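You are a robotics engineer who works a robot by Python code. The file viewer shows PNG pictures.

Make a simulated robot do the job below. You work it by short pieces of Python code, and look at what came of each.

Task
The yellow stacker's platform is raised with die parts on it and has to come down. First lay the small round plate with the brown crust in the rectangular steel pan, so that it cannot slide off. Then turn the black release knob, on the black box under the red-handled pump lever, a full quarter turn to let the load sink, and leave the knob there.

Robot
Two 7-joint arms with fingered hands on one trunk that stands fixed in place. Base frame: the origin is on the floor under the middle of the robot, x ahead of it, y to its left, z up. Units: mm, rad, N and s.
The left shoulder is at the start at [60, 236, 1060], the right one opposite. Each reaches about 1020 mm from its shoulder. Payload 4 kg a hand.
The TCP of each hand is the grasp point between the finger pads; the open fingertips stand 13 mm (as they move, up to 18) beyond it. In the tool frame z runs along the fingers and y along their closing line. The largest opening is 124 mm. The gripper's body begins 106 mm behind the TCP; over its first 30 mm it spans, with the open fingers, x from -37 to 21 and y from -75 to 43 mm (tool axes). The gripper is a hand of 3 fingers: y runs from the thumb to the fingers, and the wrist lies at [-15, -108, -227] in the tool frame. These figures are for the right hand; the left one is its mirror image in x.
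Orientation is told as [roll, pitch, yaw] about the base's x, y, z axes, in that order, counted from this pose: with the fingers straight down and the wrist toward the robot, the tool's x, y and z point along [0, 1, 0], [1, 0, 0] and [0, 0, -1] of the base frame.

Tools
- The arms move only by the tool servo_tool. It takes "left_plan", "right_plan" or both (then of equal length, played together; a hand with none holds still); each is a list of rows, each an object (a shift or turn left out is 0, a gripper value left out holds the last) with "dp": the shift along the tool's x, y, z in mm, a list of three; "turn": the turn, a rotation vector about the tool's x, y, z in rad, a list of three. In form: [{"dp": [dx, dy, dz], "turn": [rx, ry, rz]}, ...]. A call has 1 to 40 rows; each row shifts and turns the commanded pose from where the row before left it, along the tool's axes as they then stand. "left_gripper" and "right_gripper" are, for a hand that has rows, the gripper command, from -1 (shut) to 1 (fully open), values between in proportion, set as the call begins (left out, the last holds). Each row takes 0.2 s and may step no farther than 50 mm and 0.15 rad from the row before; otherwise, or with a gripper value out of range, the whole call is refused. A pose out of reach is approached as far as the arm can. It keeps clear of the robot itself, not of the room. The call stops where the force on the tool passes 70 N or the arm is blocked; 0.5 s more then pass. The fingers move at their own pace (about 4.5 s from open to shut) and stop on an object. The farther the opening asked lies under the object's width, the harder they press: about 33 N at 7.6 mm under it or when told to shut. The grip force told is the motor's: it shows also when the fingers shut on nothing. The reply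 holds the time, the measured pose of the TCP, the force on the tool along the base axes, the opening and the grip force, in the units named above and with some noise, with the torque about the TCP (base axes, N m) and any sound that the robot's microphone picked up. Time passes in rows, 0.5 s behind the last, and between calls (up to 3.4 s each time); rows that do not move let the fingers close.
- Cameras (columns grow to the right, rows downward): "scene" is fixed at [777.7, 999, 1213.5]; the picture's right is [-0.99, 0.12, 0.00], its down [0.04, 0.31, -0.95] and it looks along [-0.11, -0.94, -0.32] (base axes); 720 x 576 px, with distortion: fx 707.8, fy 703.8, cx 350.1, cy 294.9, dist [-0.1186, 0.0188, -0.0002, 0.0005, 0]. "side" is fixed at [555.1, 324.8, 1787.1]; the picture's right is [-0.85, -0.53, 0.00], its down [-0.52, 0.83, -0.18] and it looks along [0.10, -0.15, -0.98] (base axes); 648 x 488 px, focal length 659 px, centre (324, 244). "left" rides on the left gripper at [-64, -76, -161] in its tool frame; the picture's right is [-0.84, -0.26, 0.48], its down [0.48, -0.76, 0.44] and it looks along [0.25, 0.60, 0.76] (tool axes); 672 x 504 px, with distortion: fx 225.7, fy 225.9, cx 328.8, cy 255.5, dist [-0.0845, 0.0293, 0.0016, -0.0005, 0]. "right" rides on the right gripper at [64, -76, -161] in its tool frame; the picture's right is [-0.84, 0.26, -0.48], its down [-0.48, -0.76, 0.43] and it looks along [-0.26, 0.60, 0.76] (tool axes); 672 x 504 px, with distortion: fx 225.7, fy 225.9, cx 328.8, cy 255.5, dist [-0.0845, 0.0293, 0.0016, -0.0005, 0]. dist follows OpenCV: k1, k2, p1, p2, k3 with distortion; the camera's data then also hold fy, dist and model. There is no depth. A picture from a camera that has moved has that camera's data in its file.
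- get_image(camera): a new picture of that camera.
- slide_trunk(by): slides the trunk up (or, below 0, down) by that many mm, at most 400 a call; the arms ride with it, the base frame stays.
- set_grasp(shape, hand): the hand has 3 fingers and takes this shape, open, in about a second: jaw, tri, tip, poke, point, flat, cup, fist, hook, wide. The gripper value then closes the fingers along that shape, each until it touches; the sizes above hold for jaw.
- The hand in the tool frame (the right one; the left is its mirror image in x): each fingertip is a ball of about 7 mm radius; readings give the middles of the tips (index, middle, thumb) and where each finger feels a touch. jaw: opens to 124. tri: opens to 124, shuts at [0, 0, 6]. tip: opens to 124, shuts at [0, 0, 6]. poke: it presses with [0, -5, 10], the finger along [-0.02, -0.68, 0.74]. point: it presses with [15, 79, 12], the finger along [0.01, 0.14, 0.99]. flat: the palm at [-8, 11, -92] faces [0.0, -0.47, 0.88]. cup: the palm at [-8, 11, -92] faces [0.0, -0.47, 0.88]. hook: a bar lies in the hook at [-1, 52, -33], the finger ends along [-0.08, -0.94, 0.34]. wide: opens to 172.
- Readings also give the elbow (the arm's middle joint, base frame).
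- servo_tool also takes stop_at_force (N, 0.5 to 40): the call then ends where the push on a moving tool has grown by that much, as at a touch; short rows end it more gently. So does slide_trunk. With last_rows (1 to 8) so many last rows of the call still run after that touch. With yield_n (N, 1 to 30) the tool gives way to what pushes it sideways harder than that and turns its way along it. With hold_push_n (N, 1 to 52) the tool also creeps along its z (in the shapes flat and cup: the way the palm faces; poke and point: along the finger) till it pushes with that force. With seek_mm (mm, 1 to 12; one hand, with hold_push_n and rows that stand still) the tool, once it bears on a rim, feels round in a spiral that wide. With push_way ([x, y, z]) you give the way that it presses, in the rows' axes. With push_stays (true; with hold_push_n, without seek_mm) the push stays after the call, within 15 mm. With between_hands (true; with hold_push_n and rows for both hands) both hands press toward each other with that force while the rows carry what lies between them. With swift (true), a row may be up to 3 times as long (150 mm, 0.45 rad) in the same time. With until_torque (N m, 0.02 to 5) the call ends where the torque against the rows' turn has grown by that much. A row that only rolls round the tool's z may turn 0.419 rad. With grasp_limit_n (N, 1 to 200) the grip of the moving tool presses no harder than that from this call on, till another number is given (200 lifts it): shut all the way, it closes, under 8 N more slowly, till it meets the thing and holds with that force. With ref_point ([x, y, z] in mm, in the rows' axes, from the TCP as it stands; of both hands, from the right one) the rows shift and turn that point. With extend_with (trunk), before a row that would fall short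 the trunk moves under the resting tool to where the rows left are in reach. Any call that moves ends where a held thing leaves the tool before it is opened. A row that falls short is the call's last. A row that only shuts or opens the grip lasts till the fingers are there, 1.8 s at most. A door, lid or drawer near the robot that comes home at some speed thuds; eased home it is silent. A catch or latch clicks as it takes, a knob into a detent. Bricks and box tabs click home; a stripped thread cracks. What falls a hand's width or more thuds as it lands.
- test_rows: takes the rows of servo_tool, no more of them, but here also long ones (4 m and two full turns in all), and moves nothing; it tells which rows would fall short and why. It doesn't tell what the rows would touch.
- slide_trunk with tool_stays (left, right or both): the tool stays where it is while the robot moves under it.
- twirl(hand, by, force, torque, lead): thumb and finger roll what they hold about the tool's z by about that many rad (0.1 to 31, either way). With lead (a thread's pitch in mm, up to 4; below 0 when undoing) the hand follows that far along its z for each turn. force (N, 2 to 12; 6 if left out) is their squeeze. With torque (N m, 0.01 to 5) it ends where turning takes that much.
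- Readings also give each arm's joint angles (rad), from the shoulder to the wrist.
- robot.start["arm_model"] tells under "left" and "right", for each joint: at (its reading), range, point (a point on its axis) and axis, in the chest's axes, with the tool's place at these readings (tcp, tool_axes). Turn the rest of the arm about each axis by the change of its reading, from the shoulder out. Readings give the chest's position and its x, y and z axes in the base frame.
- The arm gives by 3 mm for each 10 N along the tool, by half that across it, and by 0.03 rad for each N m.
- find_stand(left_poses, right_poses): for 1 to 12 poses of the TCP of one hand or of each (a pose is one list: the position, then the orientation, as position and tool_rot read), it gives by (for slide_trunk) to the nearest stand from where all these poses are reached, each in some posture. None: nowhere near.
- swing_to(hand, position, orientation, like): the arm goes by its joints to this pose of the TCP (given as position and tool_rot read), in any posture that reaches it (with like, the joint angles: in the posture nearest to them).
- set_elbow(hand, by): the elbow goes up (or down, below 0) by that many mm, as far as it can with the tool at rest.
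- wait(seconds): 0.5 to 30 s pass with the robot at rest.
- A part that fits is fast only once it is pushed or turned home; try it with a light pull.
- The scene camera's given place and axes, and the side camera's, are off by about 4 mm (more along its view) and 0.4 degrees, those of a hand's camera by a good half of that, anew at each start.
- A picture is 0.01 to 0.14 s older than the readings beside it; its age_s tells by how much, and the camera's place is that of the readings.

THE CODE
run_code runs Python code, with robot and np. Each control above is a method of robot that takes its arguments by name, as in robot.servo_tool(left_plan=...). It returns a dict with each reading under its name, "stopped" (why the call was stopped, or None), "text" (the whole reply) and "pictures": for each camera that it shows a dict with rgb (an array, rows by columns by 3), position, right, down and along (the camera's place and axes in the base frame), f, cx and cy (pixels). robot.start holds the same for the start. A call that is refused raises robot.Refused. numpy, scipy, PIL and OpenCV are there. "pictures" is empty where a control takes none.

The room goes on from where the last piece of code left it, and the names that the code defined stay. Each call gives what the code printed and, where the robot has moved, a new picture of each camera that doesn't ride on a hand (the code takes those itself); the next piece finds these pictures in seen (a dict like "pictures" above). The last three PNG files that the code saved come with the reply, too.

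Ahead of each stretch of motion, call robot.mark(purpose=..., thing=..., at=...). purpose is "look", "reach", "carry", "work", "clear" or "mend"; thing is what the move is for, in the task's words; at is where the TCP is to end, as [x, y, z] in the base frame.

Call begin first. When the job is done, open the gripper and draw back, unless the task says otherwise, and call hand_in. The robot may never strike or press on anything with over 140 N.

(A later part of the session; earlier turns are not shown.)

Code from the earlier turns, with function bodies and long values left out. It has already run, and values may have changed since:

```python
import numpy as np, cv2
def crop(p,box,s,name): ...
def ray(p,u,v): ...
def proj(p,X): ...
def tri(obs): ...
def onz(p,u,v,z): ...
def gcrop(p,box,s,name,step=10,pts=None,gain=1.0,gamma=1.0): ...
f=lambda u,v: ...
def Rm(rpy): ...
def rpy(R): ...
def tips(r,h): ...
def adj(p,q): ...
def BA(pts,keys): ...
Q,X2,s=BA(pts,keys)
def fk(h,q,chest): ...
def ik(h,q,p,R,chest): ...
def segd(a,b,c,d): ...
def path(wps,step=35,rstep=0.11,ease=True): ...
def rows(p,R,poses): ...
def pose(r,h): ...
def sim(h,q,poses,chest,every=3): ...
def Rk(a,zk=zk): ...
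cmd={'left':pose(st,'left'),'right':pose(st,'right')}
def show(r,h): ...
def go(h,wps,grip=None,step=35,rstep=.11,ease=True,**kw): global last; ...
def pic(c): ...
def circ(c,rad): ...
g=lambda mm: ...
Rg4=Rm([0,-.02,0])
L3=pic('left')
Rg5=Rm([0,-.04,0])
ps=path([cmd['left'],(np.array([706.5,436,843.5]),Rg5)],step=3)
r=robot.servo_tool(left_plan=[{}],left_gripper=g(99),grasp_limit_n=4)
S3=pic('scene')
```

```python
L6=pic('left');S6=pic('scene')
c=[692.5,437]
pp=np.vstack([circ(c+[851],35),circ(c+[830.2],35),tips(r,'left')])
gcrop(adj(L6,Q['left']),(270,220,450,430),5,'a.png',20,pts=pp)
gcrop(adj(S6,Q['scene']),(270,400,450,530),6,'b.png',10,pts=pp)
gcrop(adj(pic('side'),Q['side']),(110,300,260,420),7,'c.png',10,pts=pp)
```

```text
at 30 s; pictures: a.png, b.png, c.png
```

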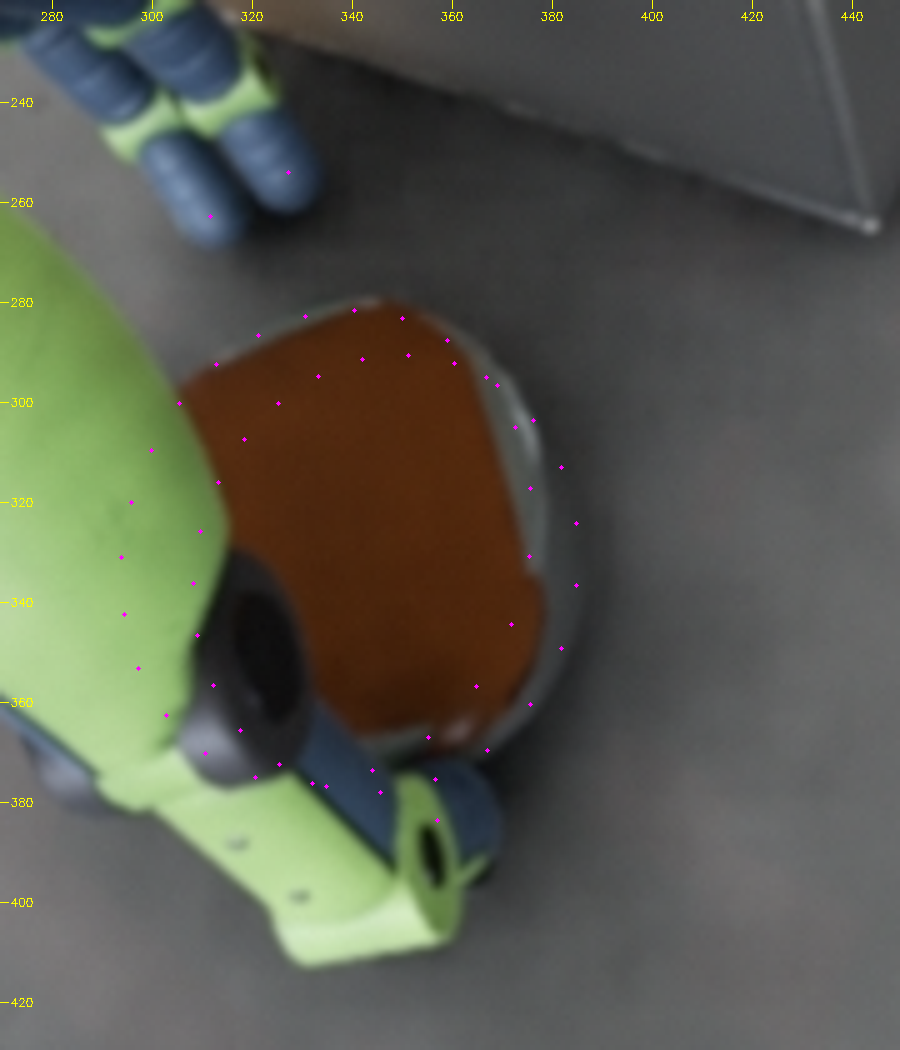

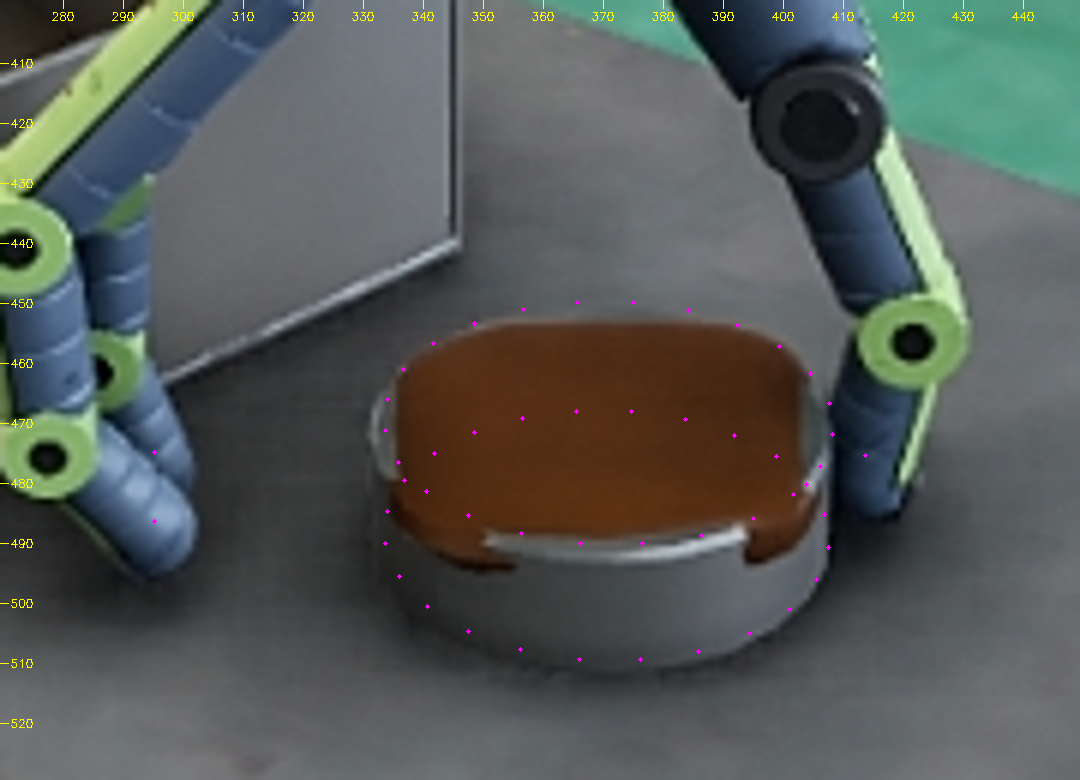

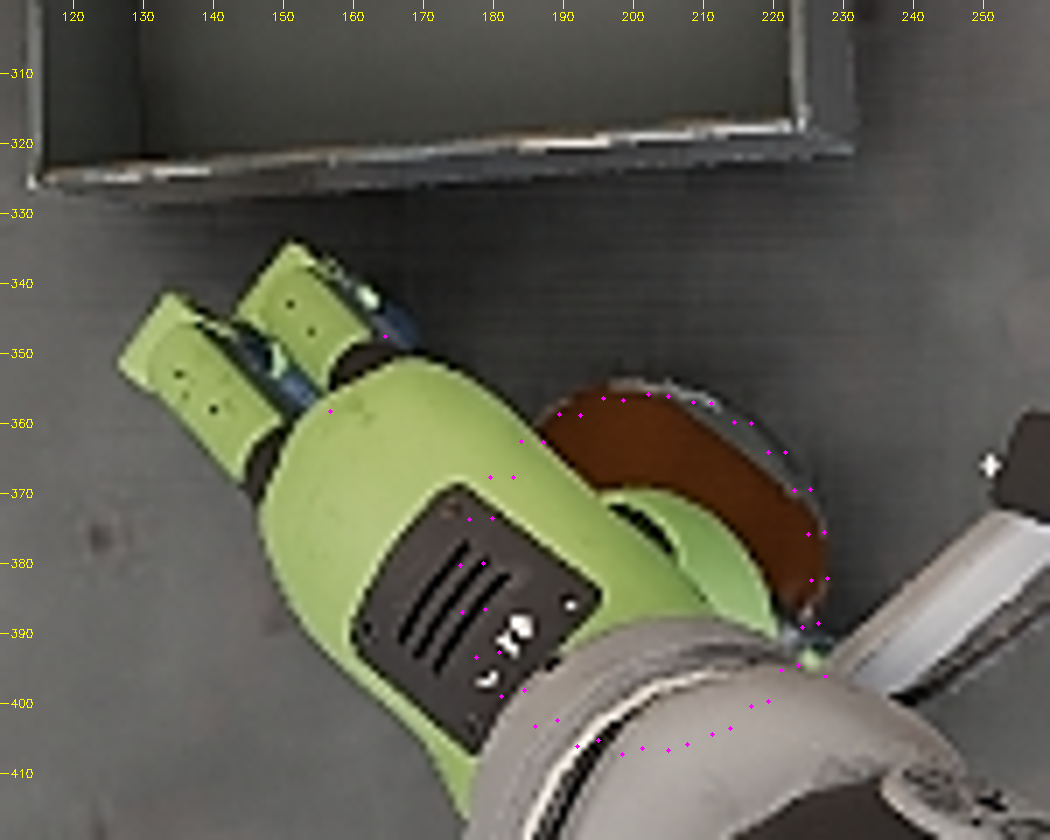

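```python
robot.mark(purpose='mend',thing='small round plate with the brown crust',at=[711,436,844])
Rg6=Rm([0,-.075,0])
ps=[(np.array([708.5,436.5,843.5]),Rg5),(np.array([711.,436.7,843.5]),Rg5),(np.array([711.,436.7,843.2]),Rm([0,-.06,0])),(np.array([711.,436.7,842.7]),Rg6)]
r=robot.servo_tool(left_plan=[{}]+rows(*cmd['left'],ps)+[{}]*2,left_gripper=g(109));cmd['left']=ps[-1];show(r,'left')
S3=pic('scene');gcrop(S3,(250,340,470,530),4,'a.png',10)
if r['left_mean force'][2]>1.5:
    r=robot.servo_tool(left_plan=[{}],left_gripper=-1,grasp_limit_n=6);show(r,'left')
    S3=pic('scene');gcrop(S3,(250,340,470,530),4,'b.png',10)
```

```text
stopped None t 32.6
t: 32.6
left_position: [711.7, 434.4, 845.1]
left_tool_rot: [-0.001, -0.073, 0.002]
left_force: [-0.3, -0.9, 3.1]
left_mean force: [0.09, -0.79, 1.29]
left_wrist_torque: [-0.01, 0.15, 0.03]
left_opening: 108.6
left_grasp_force: 0.1
left_shape: jaw
left_fingertips: [[-7.8, 61.2, 4.8], [8.8, 61.3, 4.7], [0.0, -63.0, 3.6]]
left_touch: [-, -, [0.1, -61.6, 8.5]]
left_joint angles: [0.372, 0.618, 0.01, 1.698, -0.291, 0.04, -0.211]
left_elbow: [306.6, 428.4, 1308.3]
left joints allow a turn about the tool's z of: [2.443, -3.316]
trunk travel left (down, up): [-423.0, 167.0]
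chest position: [3.2, 1.1, 1060.2]
chest axes: [[1.0, 0.0, -0.0021], [0.0, 1.0, -0.0007], [0.0021, 0.0007, 1.0]]
at 33 s; pictures: scene, side, a.png
```

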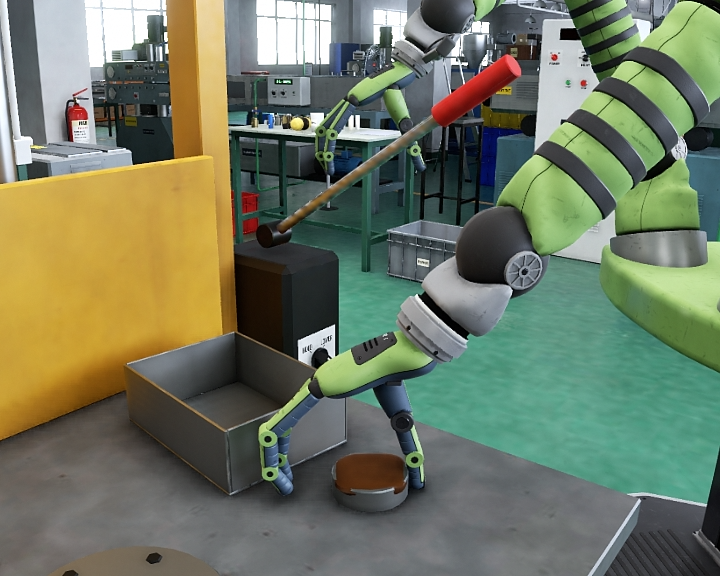

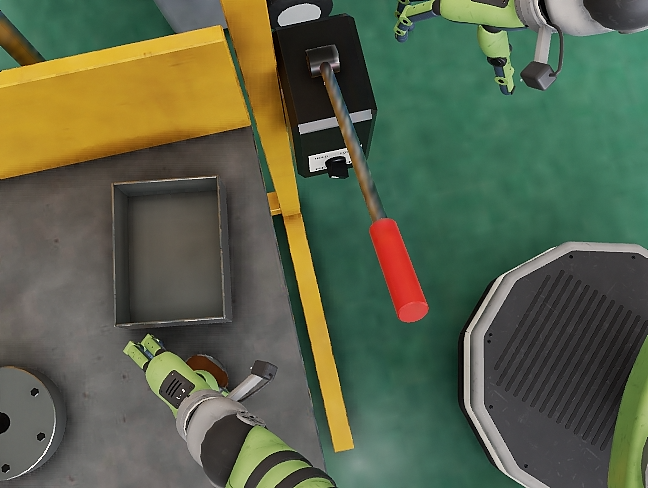

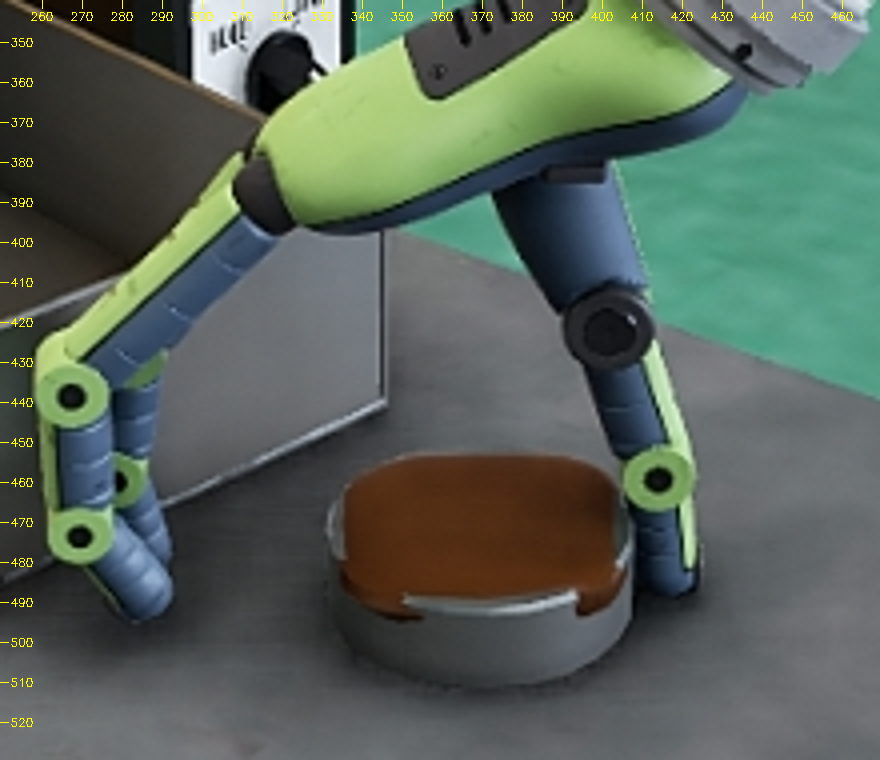

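```python
robot.mark(purpose='mend',thing='small round plate with the brown crust',at=[711,435,844])
ps=[(np.array([711.,436.7,841.5]),Rg6)]
r=robot.servo_tool(left_plan=rows(*cmd['left'],ps));cmd['left']=ps[-1];print(r['left_force'])
r=robot.servo_tool(left_plan=[{}],left_gripper=-1,grasp_limit_n=6);show(r,'left')
S3=pic('scene');gcrop(S3,(250,340,470,530),4,'b.png',10)
```

```text
[0.6, 0.3, 4.4]
stopped None t 36.1
t: 36.1
left_position: [710.3, 436.0, 845.6]
left_tool_rot: [-0.001, -0.069, 0.003]
left_force: [-2.1, -0.3, 5.3]
left_mean force: [-1.55, -0.31, 3.93]
left_wrist_torque: [0.0, 0.14, 0.01]
left_opening: 69.5
left_grasp_force: 5.8
left_shape: jaw
left_fingertips: [[-7.6, 29.9, 5.0], [9.9, 30.6, 4.8], [1.2, -58.9, 4.1]]
left_touch: [[-5.6, 26.0, 4.6], [7.9, 25.0, 5.0], [-0.8, -43.7, -9.4]]
left_joint angles: [0.372, 0.62, 0.01, 1.696, -0.29, 0.044, -0.211]
left_elbow: [304.2, 428.9, 1312.7]
left joints allow a turn about the tool's z of: [2.443, -3.316]
trunk travel left (down, up): [-423.0, 167.0]
chest position: [2.8, 0.9, 1060.2]
chest axes: [[1.0, 0.0001, -0.0017], [-0.0001, 1.0, -0.0006], [0.0017, 0.0006, 1.0]]
at 36 s; pictures: scene, side, b.png
```

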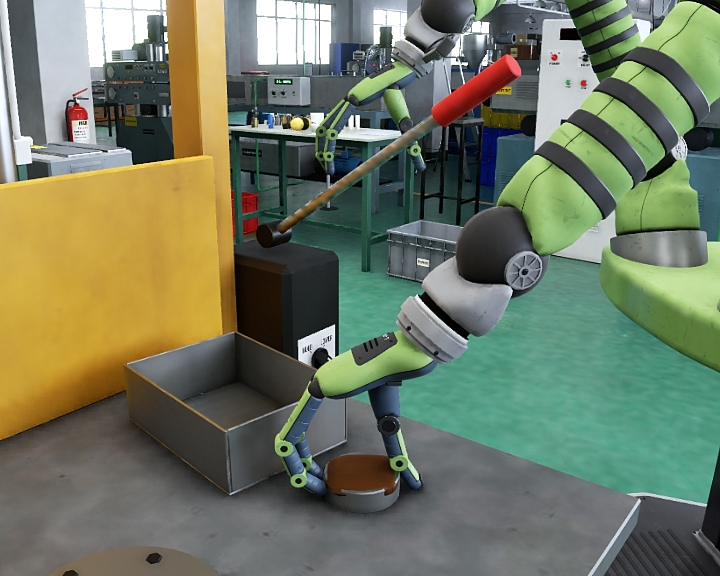

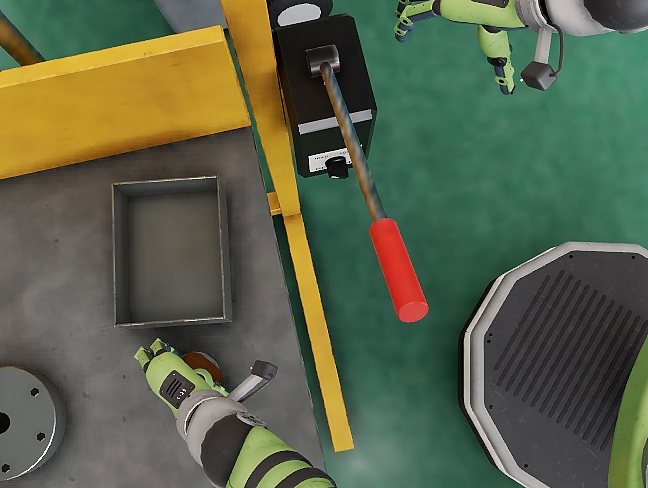

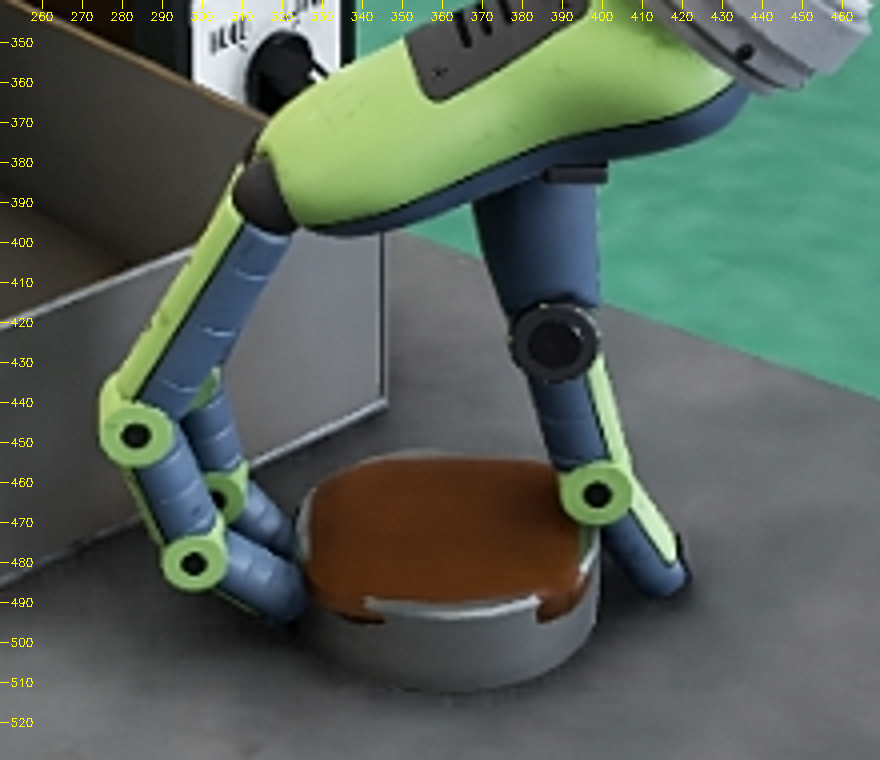

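```python
Rg7=Rm([-.75,-.07,0])
hp=np.array([[-8,47,5],[9,47,5],[0,-50,4],[0,-34,-16.5]])@Rg7.T
mid=(hp[3]+(hp[0]+hp[1])/2)/2
print(hp,mid)
tgt=np.array([701.7-mid[0],436.5-mid[1]+1,844.3]);print(tgt)
robot.mark(purpose='mend',thing='small round plate with the brown crust',at=tgt.tolist())
ps=path([cmd['left'],(np.array([707,435,849.]),Rm([-.1,-.07,0])),(tgt+[2,1,4],Rm([-.65,-.07,0])),(tgt,Rg7)],step=4,rstep=.08)
r=robot.servo_tool(left_plan=[{}]*3+rows(*cmd['left'],ps),left_gripper=g(102));cmd['left']=ps[-1];show(r,'left')
L6=pic('left');S6=pic('scene')
c=[701.7,436.5]
pp=np.vstack([circ(c+[851],35),circ(c+[830.2],35),tips(r,'left')])
gcrop(adj(L6,Q['left']),(250,220,450,430),4,'a.png',20,pts=pp)
gcrop(adj(S6,Q['scene']),(260,400,450,530),5,'b.png',10,pts=pp)
gcrop(adj(pic('side'),Q['side']),(110,320,260,440),6,'c.png',10,pts=pp)
```

```text
[[ 46.759  -9.262   5.078]
 [ 47.57    3.177  -6.482]
 [-49.673  -2.727  -6.417]
 [-34.761  11.247   9.665]] [6.202 4.102 4.482]
[695.498 433.398 844.3  ]
stopped None t 42.0
t: 42.0
left_position: [696.2, 433.4, 847.5]
left_tool_rot: [-0.748, -0.072, -0.001]
left_force: [-0.2, -1.1, -0.1]
left_wrist_torque: [-0.02, -0.01, -0.03]
left_opening: 102.7
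left_grasp_force: 0.1
left_shape: jaw
left_fingertips: [[-7.6, 58.2, 4.7], [9.0, 58.3, 4.9], [-0.5, -59.8, 4.1]]
left_joint angles: [1.147, 0.995, 0.929, 1.428, -0.037, 0.56, -0.553]
left_elbow: [229.2, 587.9, 1140.2]
left joints allow a turn about the tool's z of: [1.396, -2.618]
trunk travel left (down, up): [-423.0, 167.0]
chest position: [3.1, 1.6, 1060.2]
chest axes: [[1.0, 0.0, -0.002], [0.0, 1.0, -0.0013], [0.002, 0.0013, 1.0]]
at 42 s; pictures: scene, side, a.png, b.png, c.png
```

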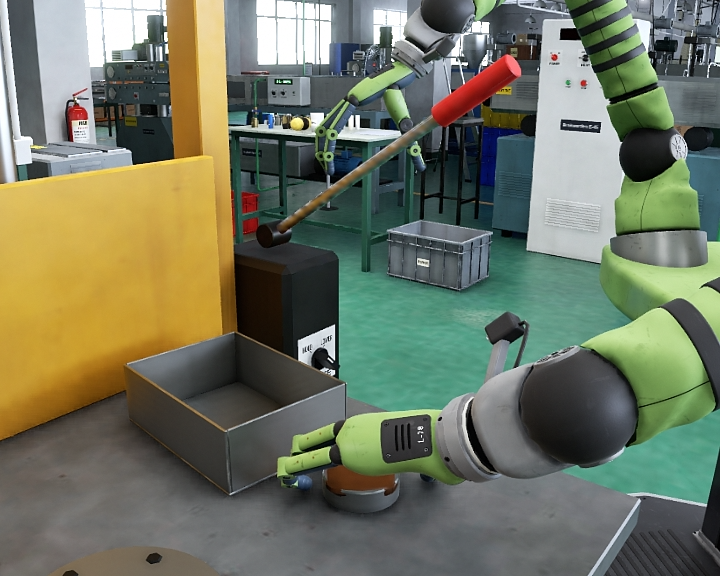

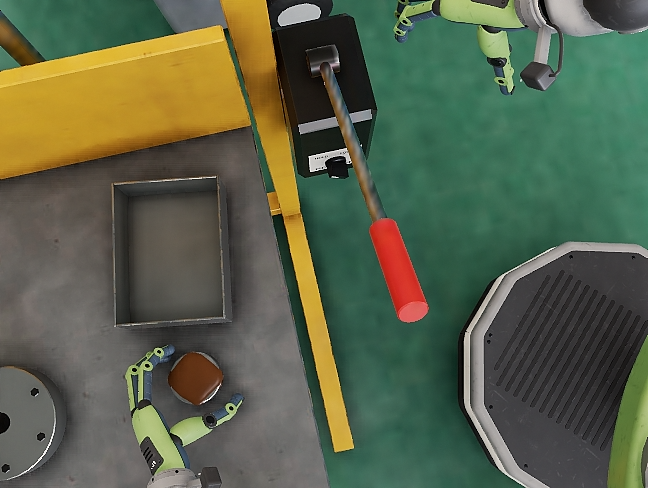

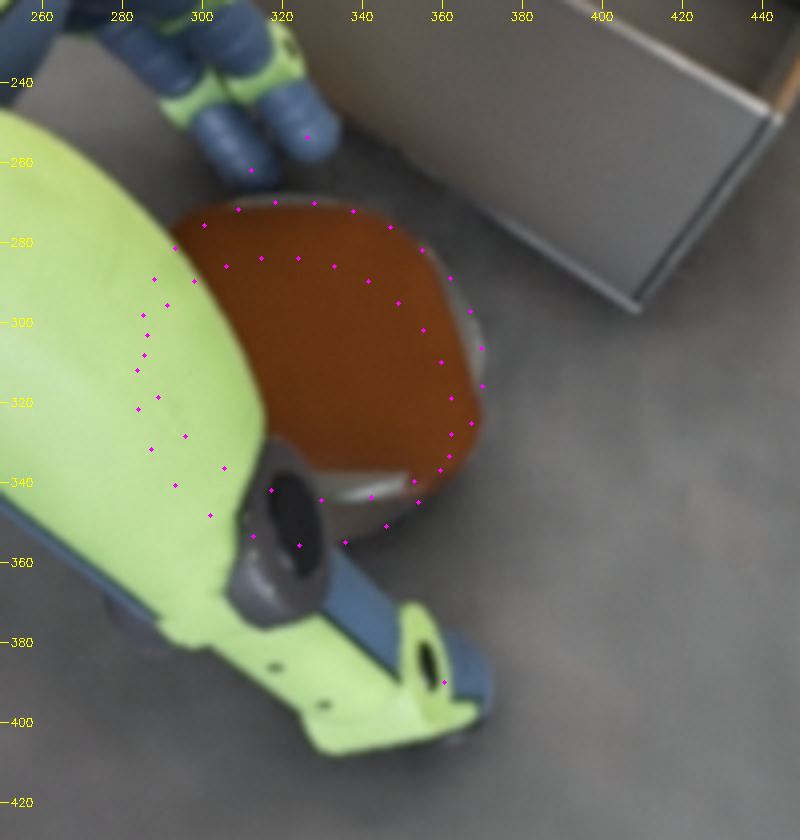

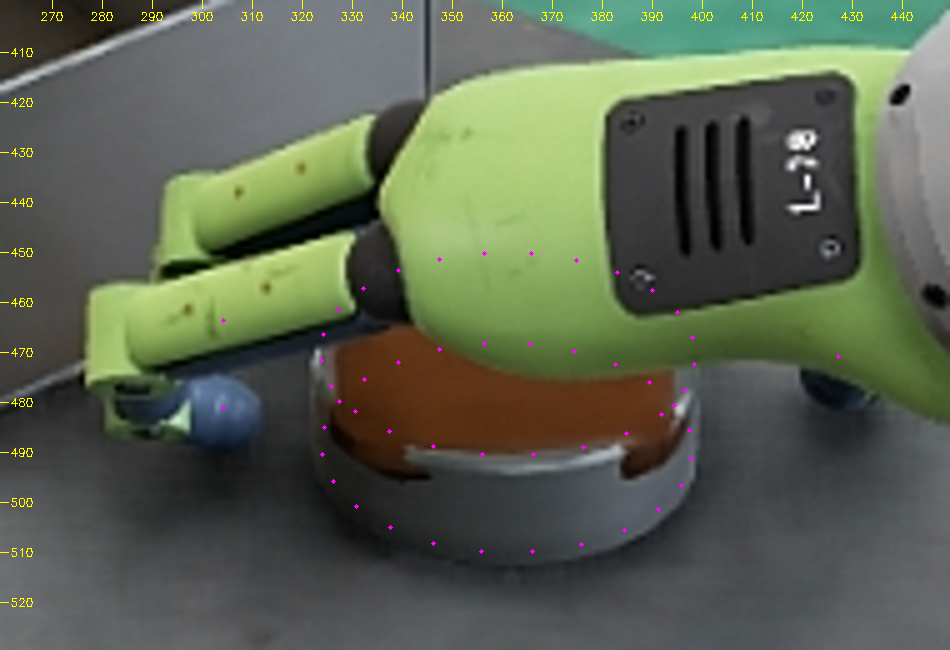

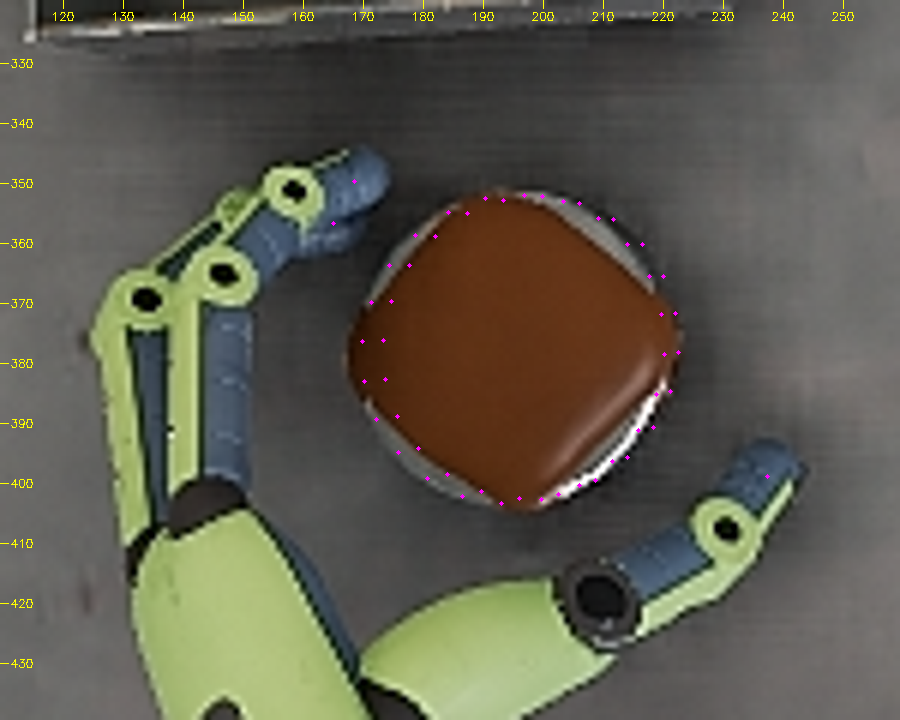

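```python
robot.mark(purpose='mend',thing='small round plate with the brown crust',at=[697,433,845])
ps=[(cmd['left'][0]+[.7,-.7,-2.5],Rg7)]
r=robot.servo_tool(left_plan=rows(*cmd['left'],ps)+[{}]*7,left_gripper=-1,grasp_limit_n=22);cmd['left']=ps[-1];show(r,'left')
def three():
    gcrop(pic('left'),(250,220,450,430),4,'a.png',20)
    for c,n in(('scene','b.png'),('side','c.png')):
        p=pic(c);u,v=proj(p,r['left_position'])[0].astype(int);gcrop(p,(u-85,v-60,u+85,v+70),6,n)
three()
```

```text
stopped None t 44.2
t: 44.2
left_position: [695.7, 433.1, 845.0]
left_tool_rot: [-0.748, -0.07, -0.001]
left_force: [1.0, 0.1, 1.7]
left_mean force: [0.2, 0.25, 2.33]
left_wrist_torque: [-0.01, 0.09, 0.05]
left_opening: 81.4
left_grasp_force: 9.1
left_shape: jaw
left_fingertips: [[-7.5, 41.6, 5.3], [9.9, 44.9, 5.1], [-0.3, -50.4, 5.6]]
left_touch: [[-7.2, 36.1, 3.5], [8.5, 39.1, 4.8], [-0.5, -30.4, -11.4]]
left_joint angles: [1.145, 0.998, 0.925, 1.426, -0.037, 0.56, -0.555]
left_elbow: [231.4, 588.7, 1138.3]
left joints allow a turn about the tool's z of: [1.396, -2.618]
trunk travel left (down, up): [-423.0, 167.0]
chest position: [3.0, 1.6, 1060.2]
chest axes: [[1.0, 0.0, -0.0019], [0.0, 1.0, -0.0012], [0.0019, 0.0012, 1.0]]
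at 44 s; pictures: scene, side, a.png, b.png, c.png
```

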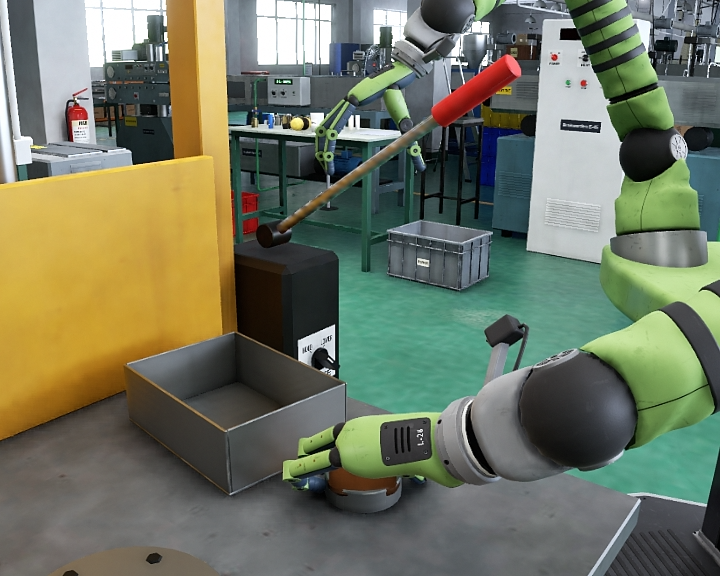

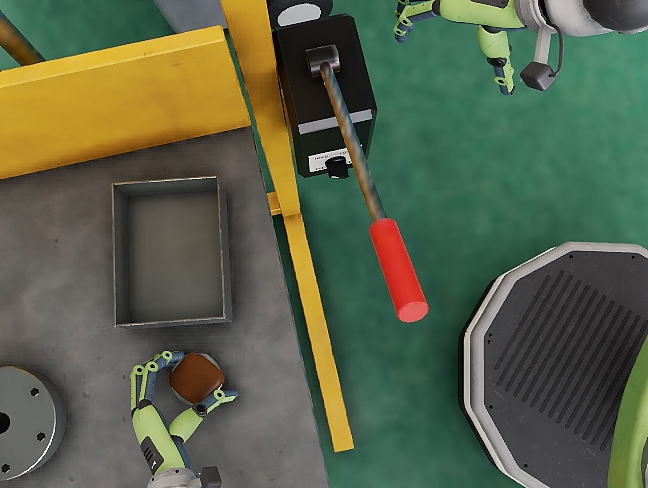

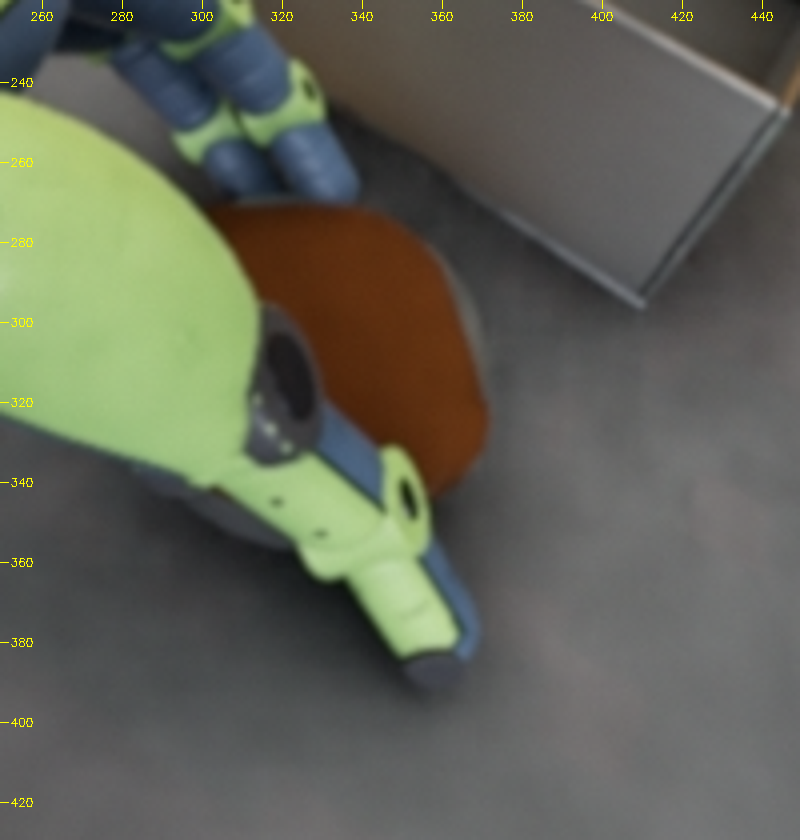

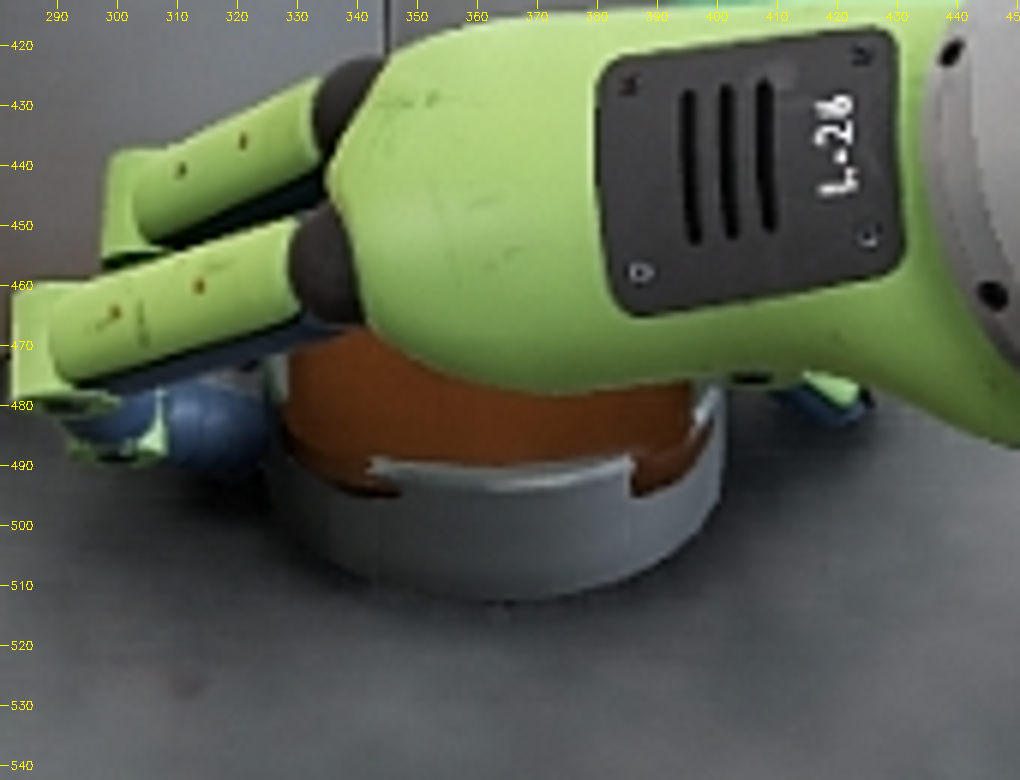

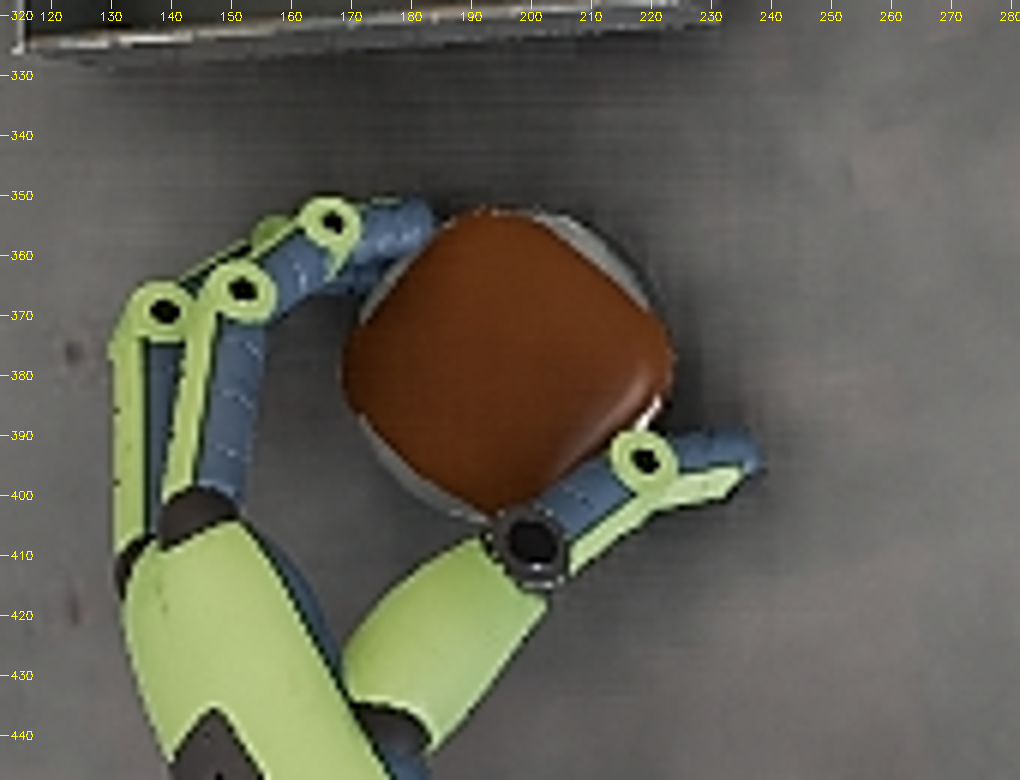

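```python
robot.mark(purpose='carry',thing='small round plate with the brown crust',at=[815,290,852])
p0=cmd['left'][0]
ps=[(p0+[0,0,d],Rg7) for d in (0,0,2,4.5,7,10)]
r=robot.servo_tool(left_plan=rows(*cmd['left'],ps));cmd['left']=ps[-1];show(r,'left')
three()
```

```text
stopped None t 46.0
t: 46.0
left_position: [697.2, 432.1, 854.1]
left_tool_rot: [-0.749, -0.064, 0.001]
left_force: [-0.8, -1.7, 1.8]
left_wrist_torque: [0.02, 0.25, 0.05]
left_opening: 77.2
left_grasp_force: 22.4
left_shape: jaw
left_fingertips: [[-8.1, 37.0, 5.2], [8.7, 41.0, 5.3], [0.6, -43.9, 7.2]]
left_touch: [[-6.5, 33.1, 3.1], [9.2, 36.0, 5.3], [1.0, -33.2, -2.0]]
left_joint angles: [1.138, 0.981, 0.922, 1.426, -0.033, 0.565, -0.539]
left_elbow: [230.9, 585.0, 1146.4]
left joints allow a turn about the tool's z of: [1.396, -2.618]
trunk travel left (down, up): [-423.0, 167.0]
chest position: [3.0, 1.5, 1060.2]
chest axes: [[1.0, 0.0, -0.0019], [0.0, 1.0, -0.0012], [0.0019, 0.0012, 1.0]]
at 46 s; pictures: scene, side, a.png, b.png, c.png
```

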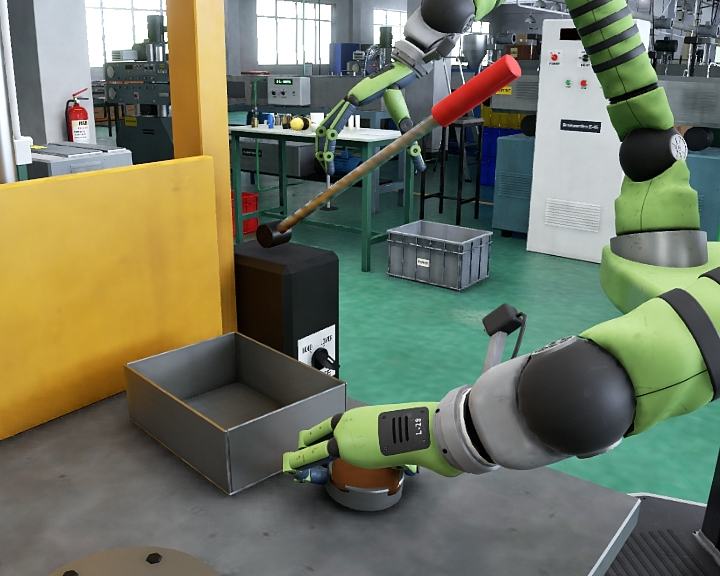

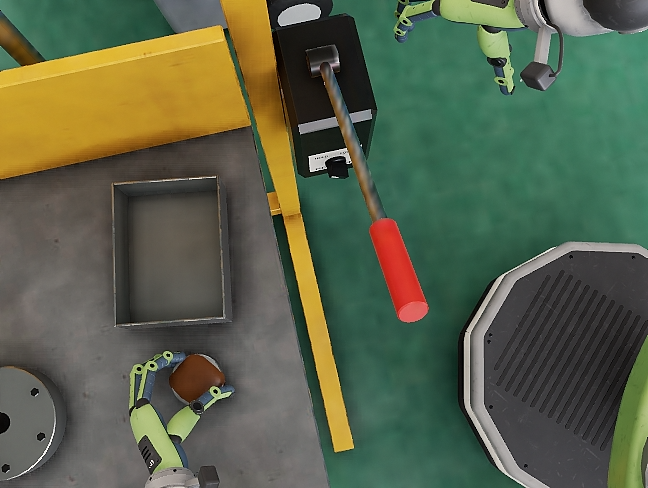

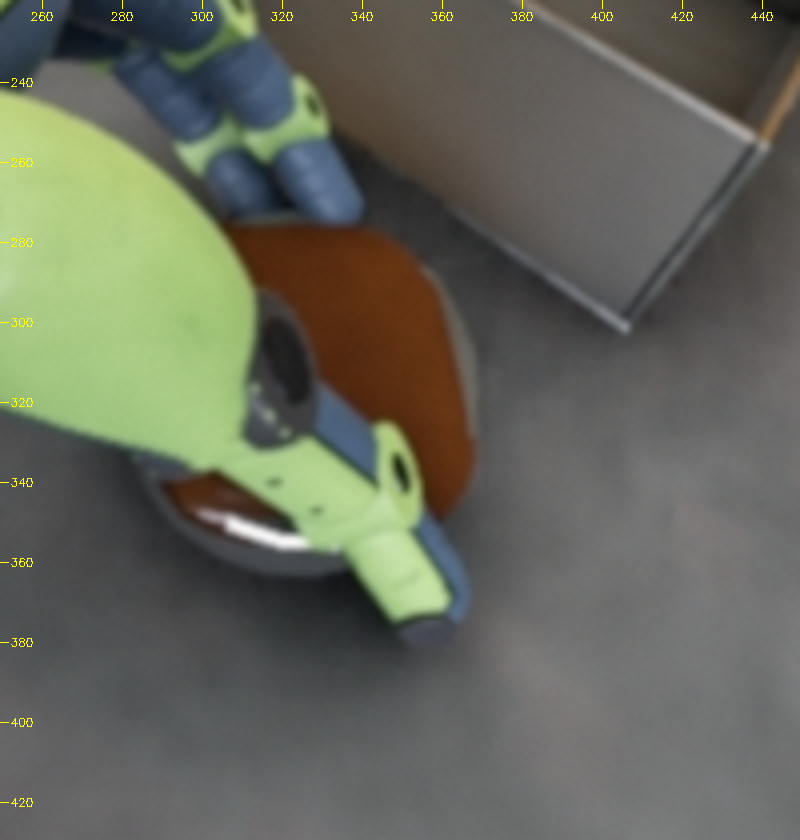

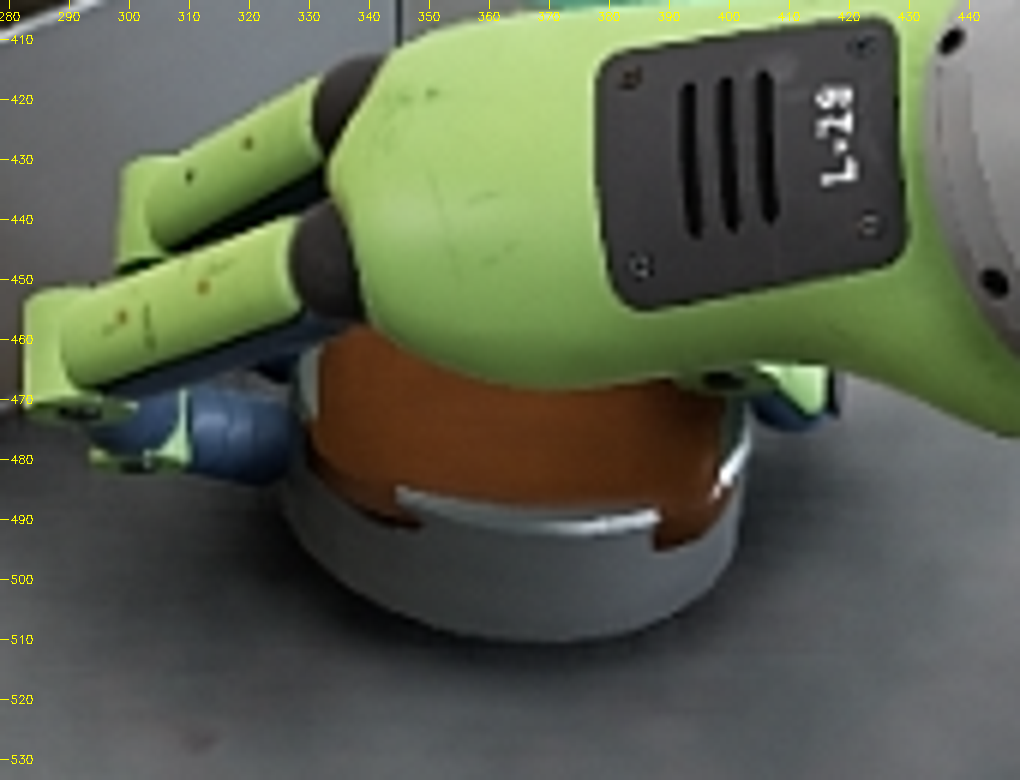

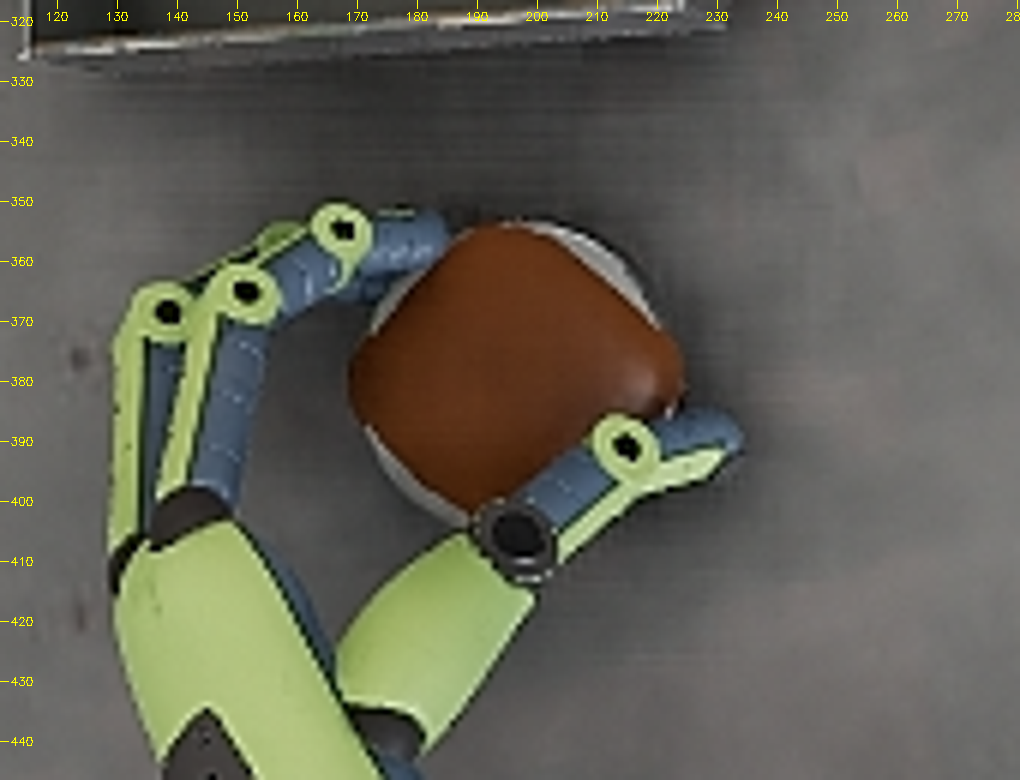

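```python
Rg8=Rm([-1.0,-.088,0])
robot.mark(purpose='mend',thing='small round plate with the brown crust',at=[692,430,845])
p0=cmd['left'][0]
ps=path([cmd['left'],(p0+[0,0,-6],Rg7),(np.array([692,430.5,844.]),Rg8)],step=3,rstep=.07)
r=robot.servo_tool(left_plan=rows(*cmd['left'],ps),left_gripper=g(100));cmd['left']=ps[-1];show(r,'left')
L6=pic('left');S6=pic('scene')
c=[699,436.5]
pp=np.vstack([circ(c+[851],35),circ(c+[830.2],35),tips(r,'left')])
gcrop(adj(L6,Q['left']),(250,220,450,430),4,'a.png',20,pts=pp)
gcrop(adj(S6,Q['scene']),(260,400,450,530),5,'b.png',10,pts=pp)
gcrop(adj(pic('side'),Q['side']),(110,320,260,440),6,'c.png',10,pts=pp)
```

```text
stopped None t 47.9
t: 47.9
left_position: [693.3, 428.9, 845.9]
left_tool_rot: [-0.997, -0.083, 0.001]
left_force: [-0.2, 0.8, 0.8]
left_wrist_torque: [0.02, 0.03, 0.02]
left_opening: 100.3
left_grasp_force: 0.1
left_shape: jaw
left_fingertips: [[-8.2, 56.5, 5.1], [8.9, 57.1, 4.3], [-0.9, -57.5, 4.4]]
left_touch: [-, -, [5.1, -64.0, 10.5]]
left_joint angles: [1.197, 1.147, 1.014, 1.323, 0.056, 0.719, -0.595]
left_elbow: [228.5, 597.4, 1084.6]
left joints allow a turn about the tool's z of: [1.222, -2.443]
trunk travel left (down, up): [-423.0, 167.0]
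chest position: [1.9, 1.5, 1059.7]
chest axes: [[1.0, 0.0, -0.002], [0.0, 1.0, -0.0013], [0.002, 0.0013, 1.0]]
at 48 s; pictures: scene, side, a.png, b.png, c.png
```

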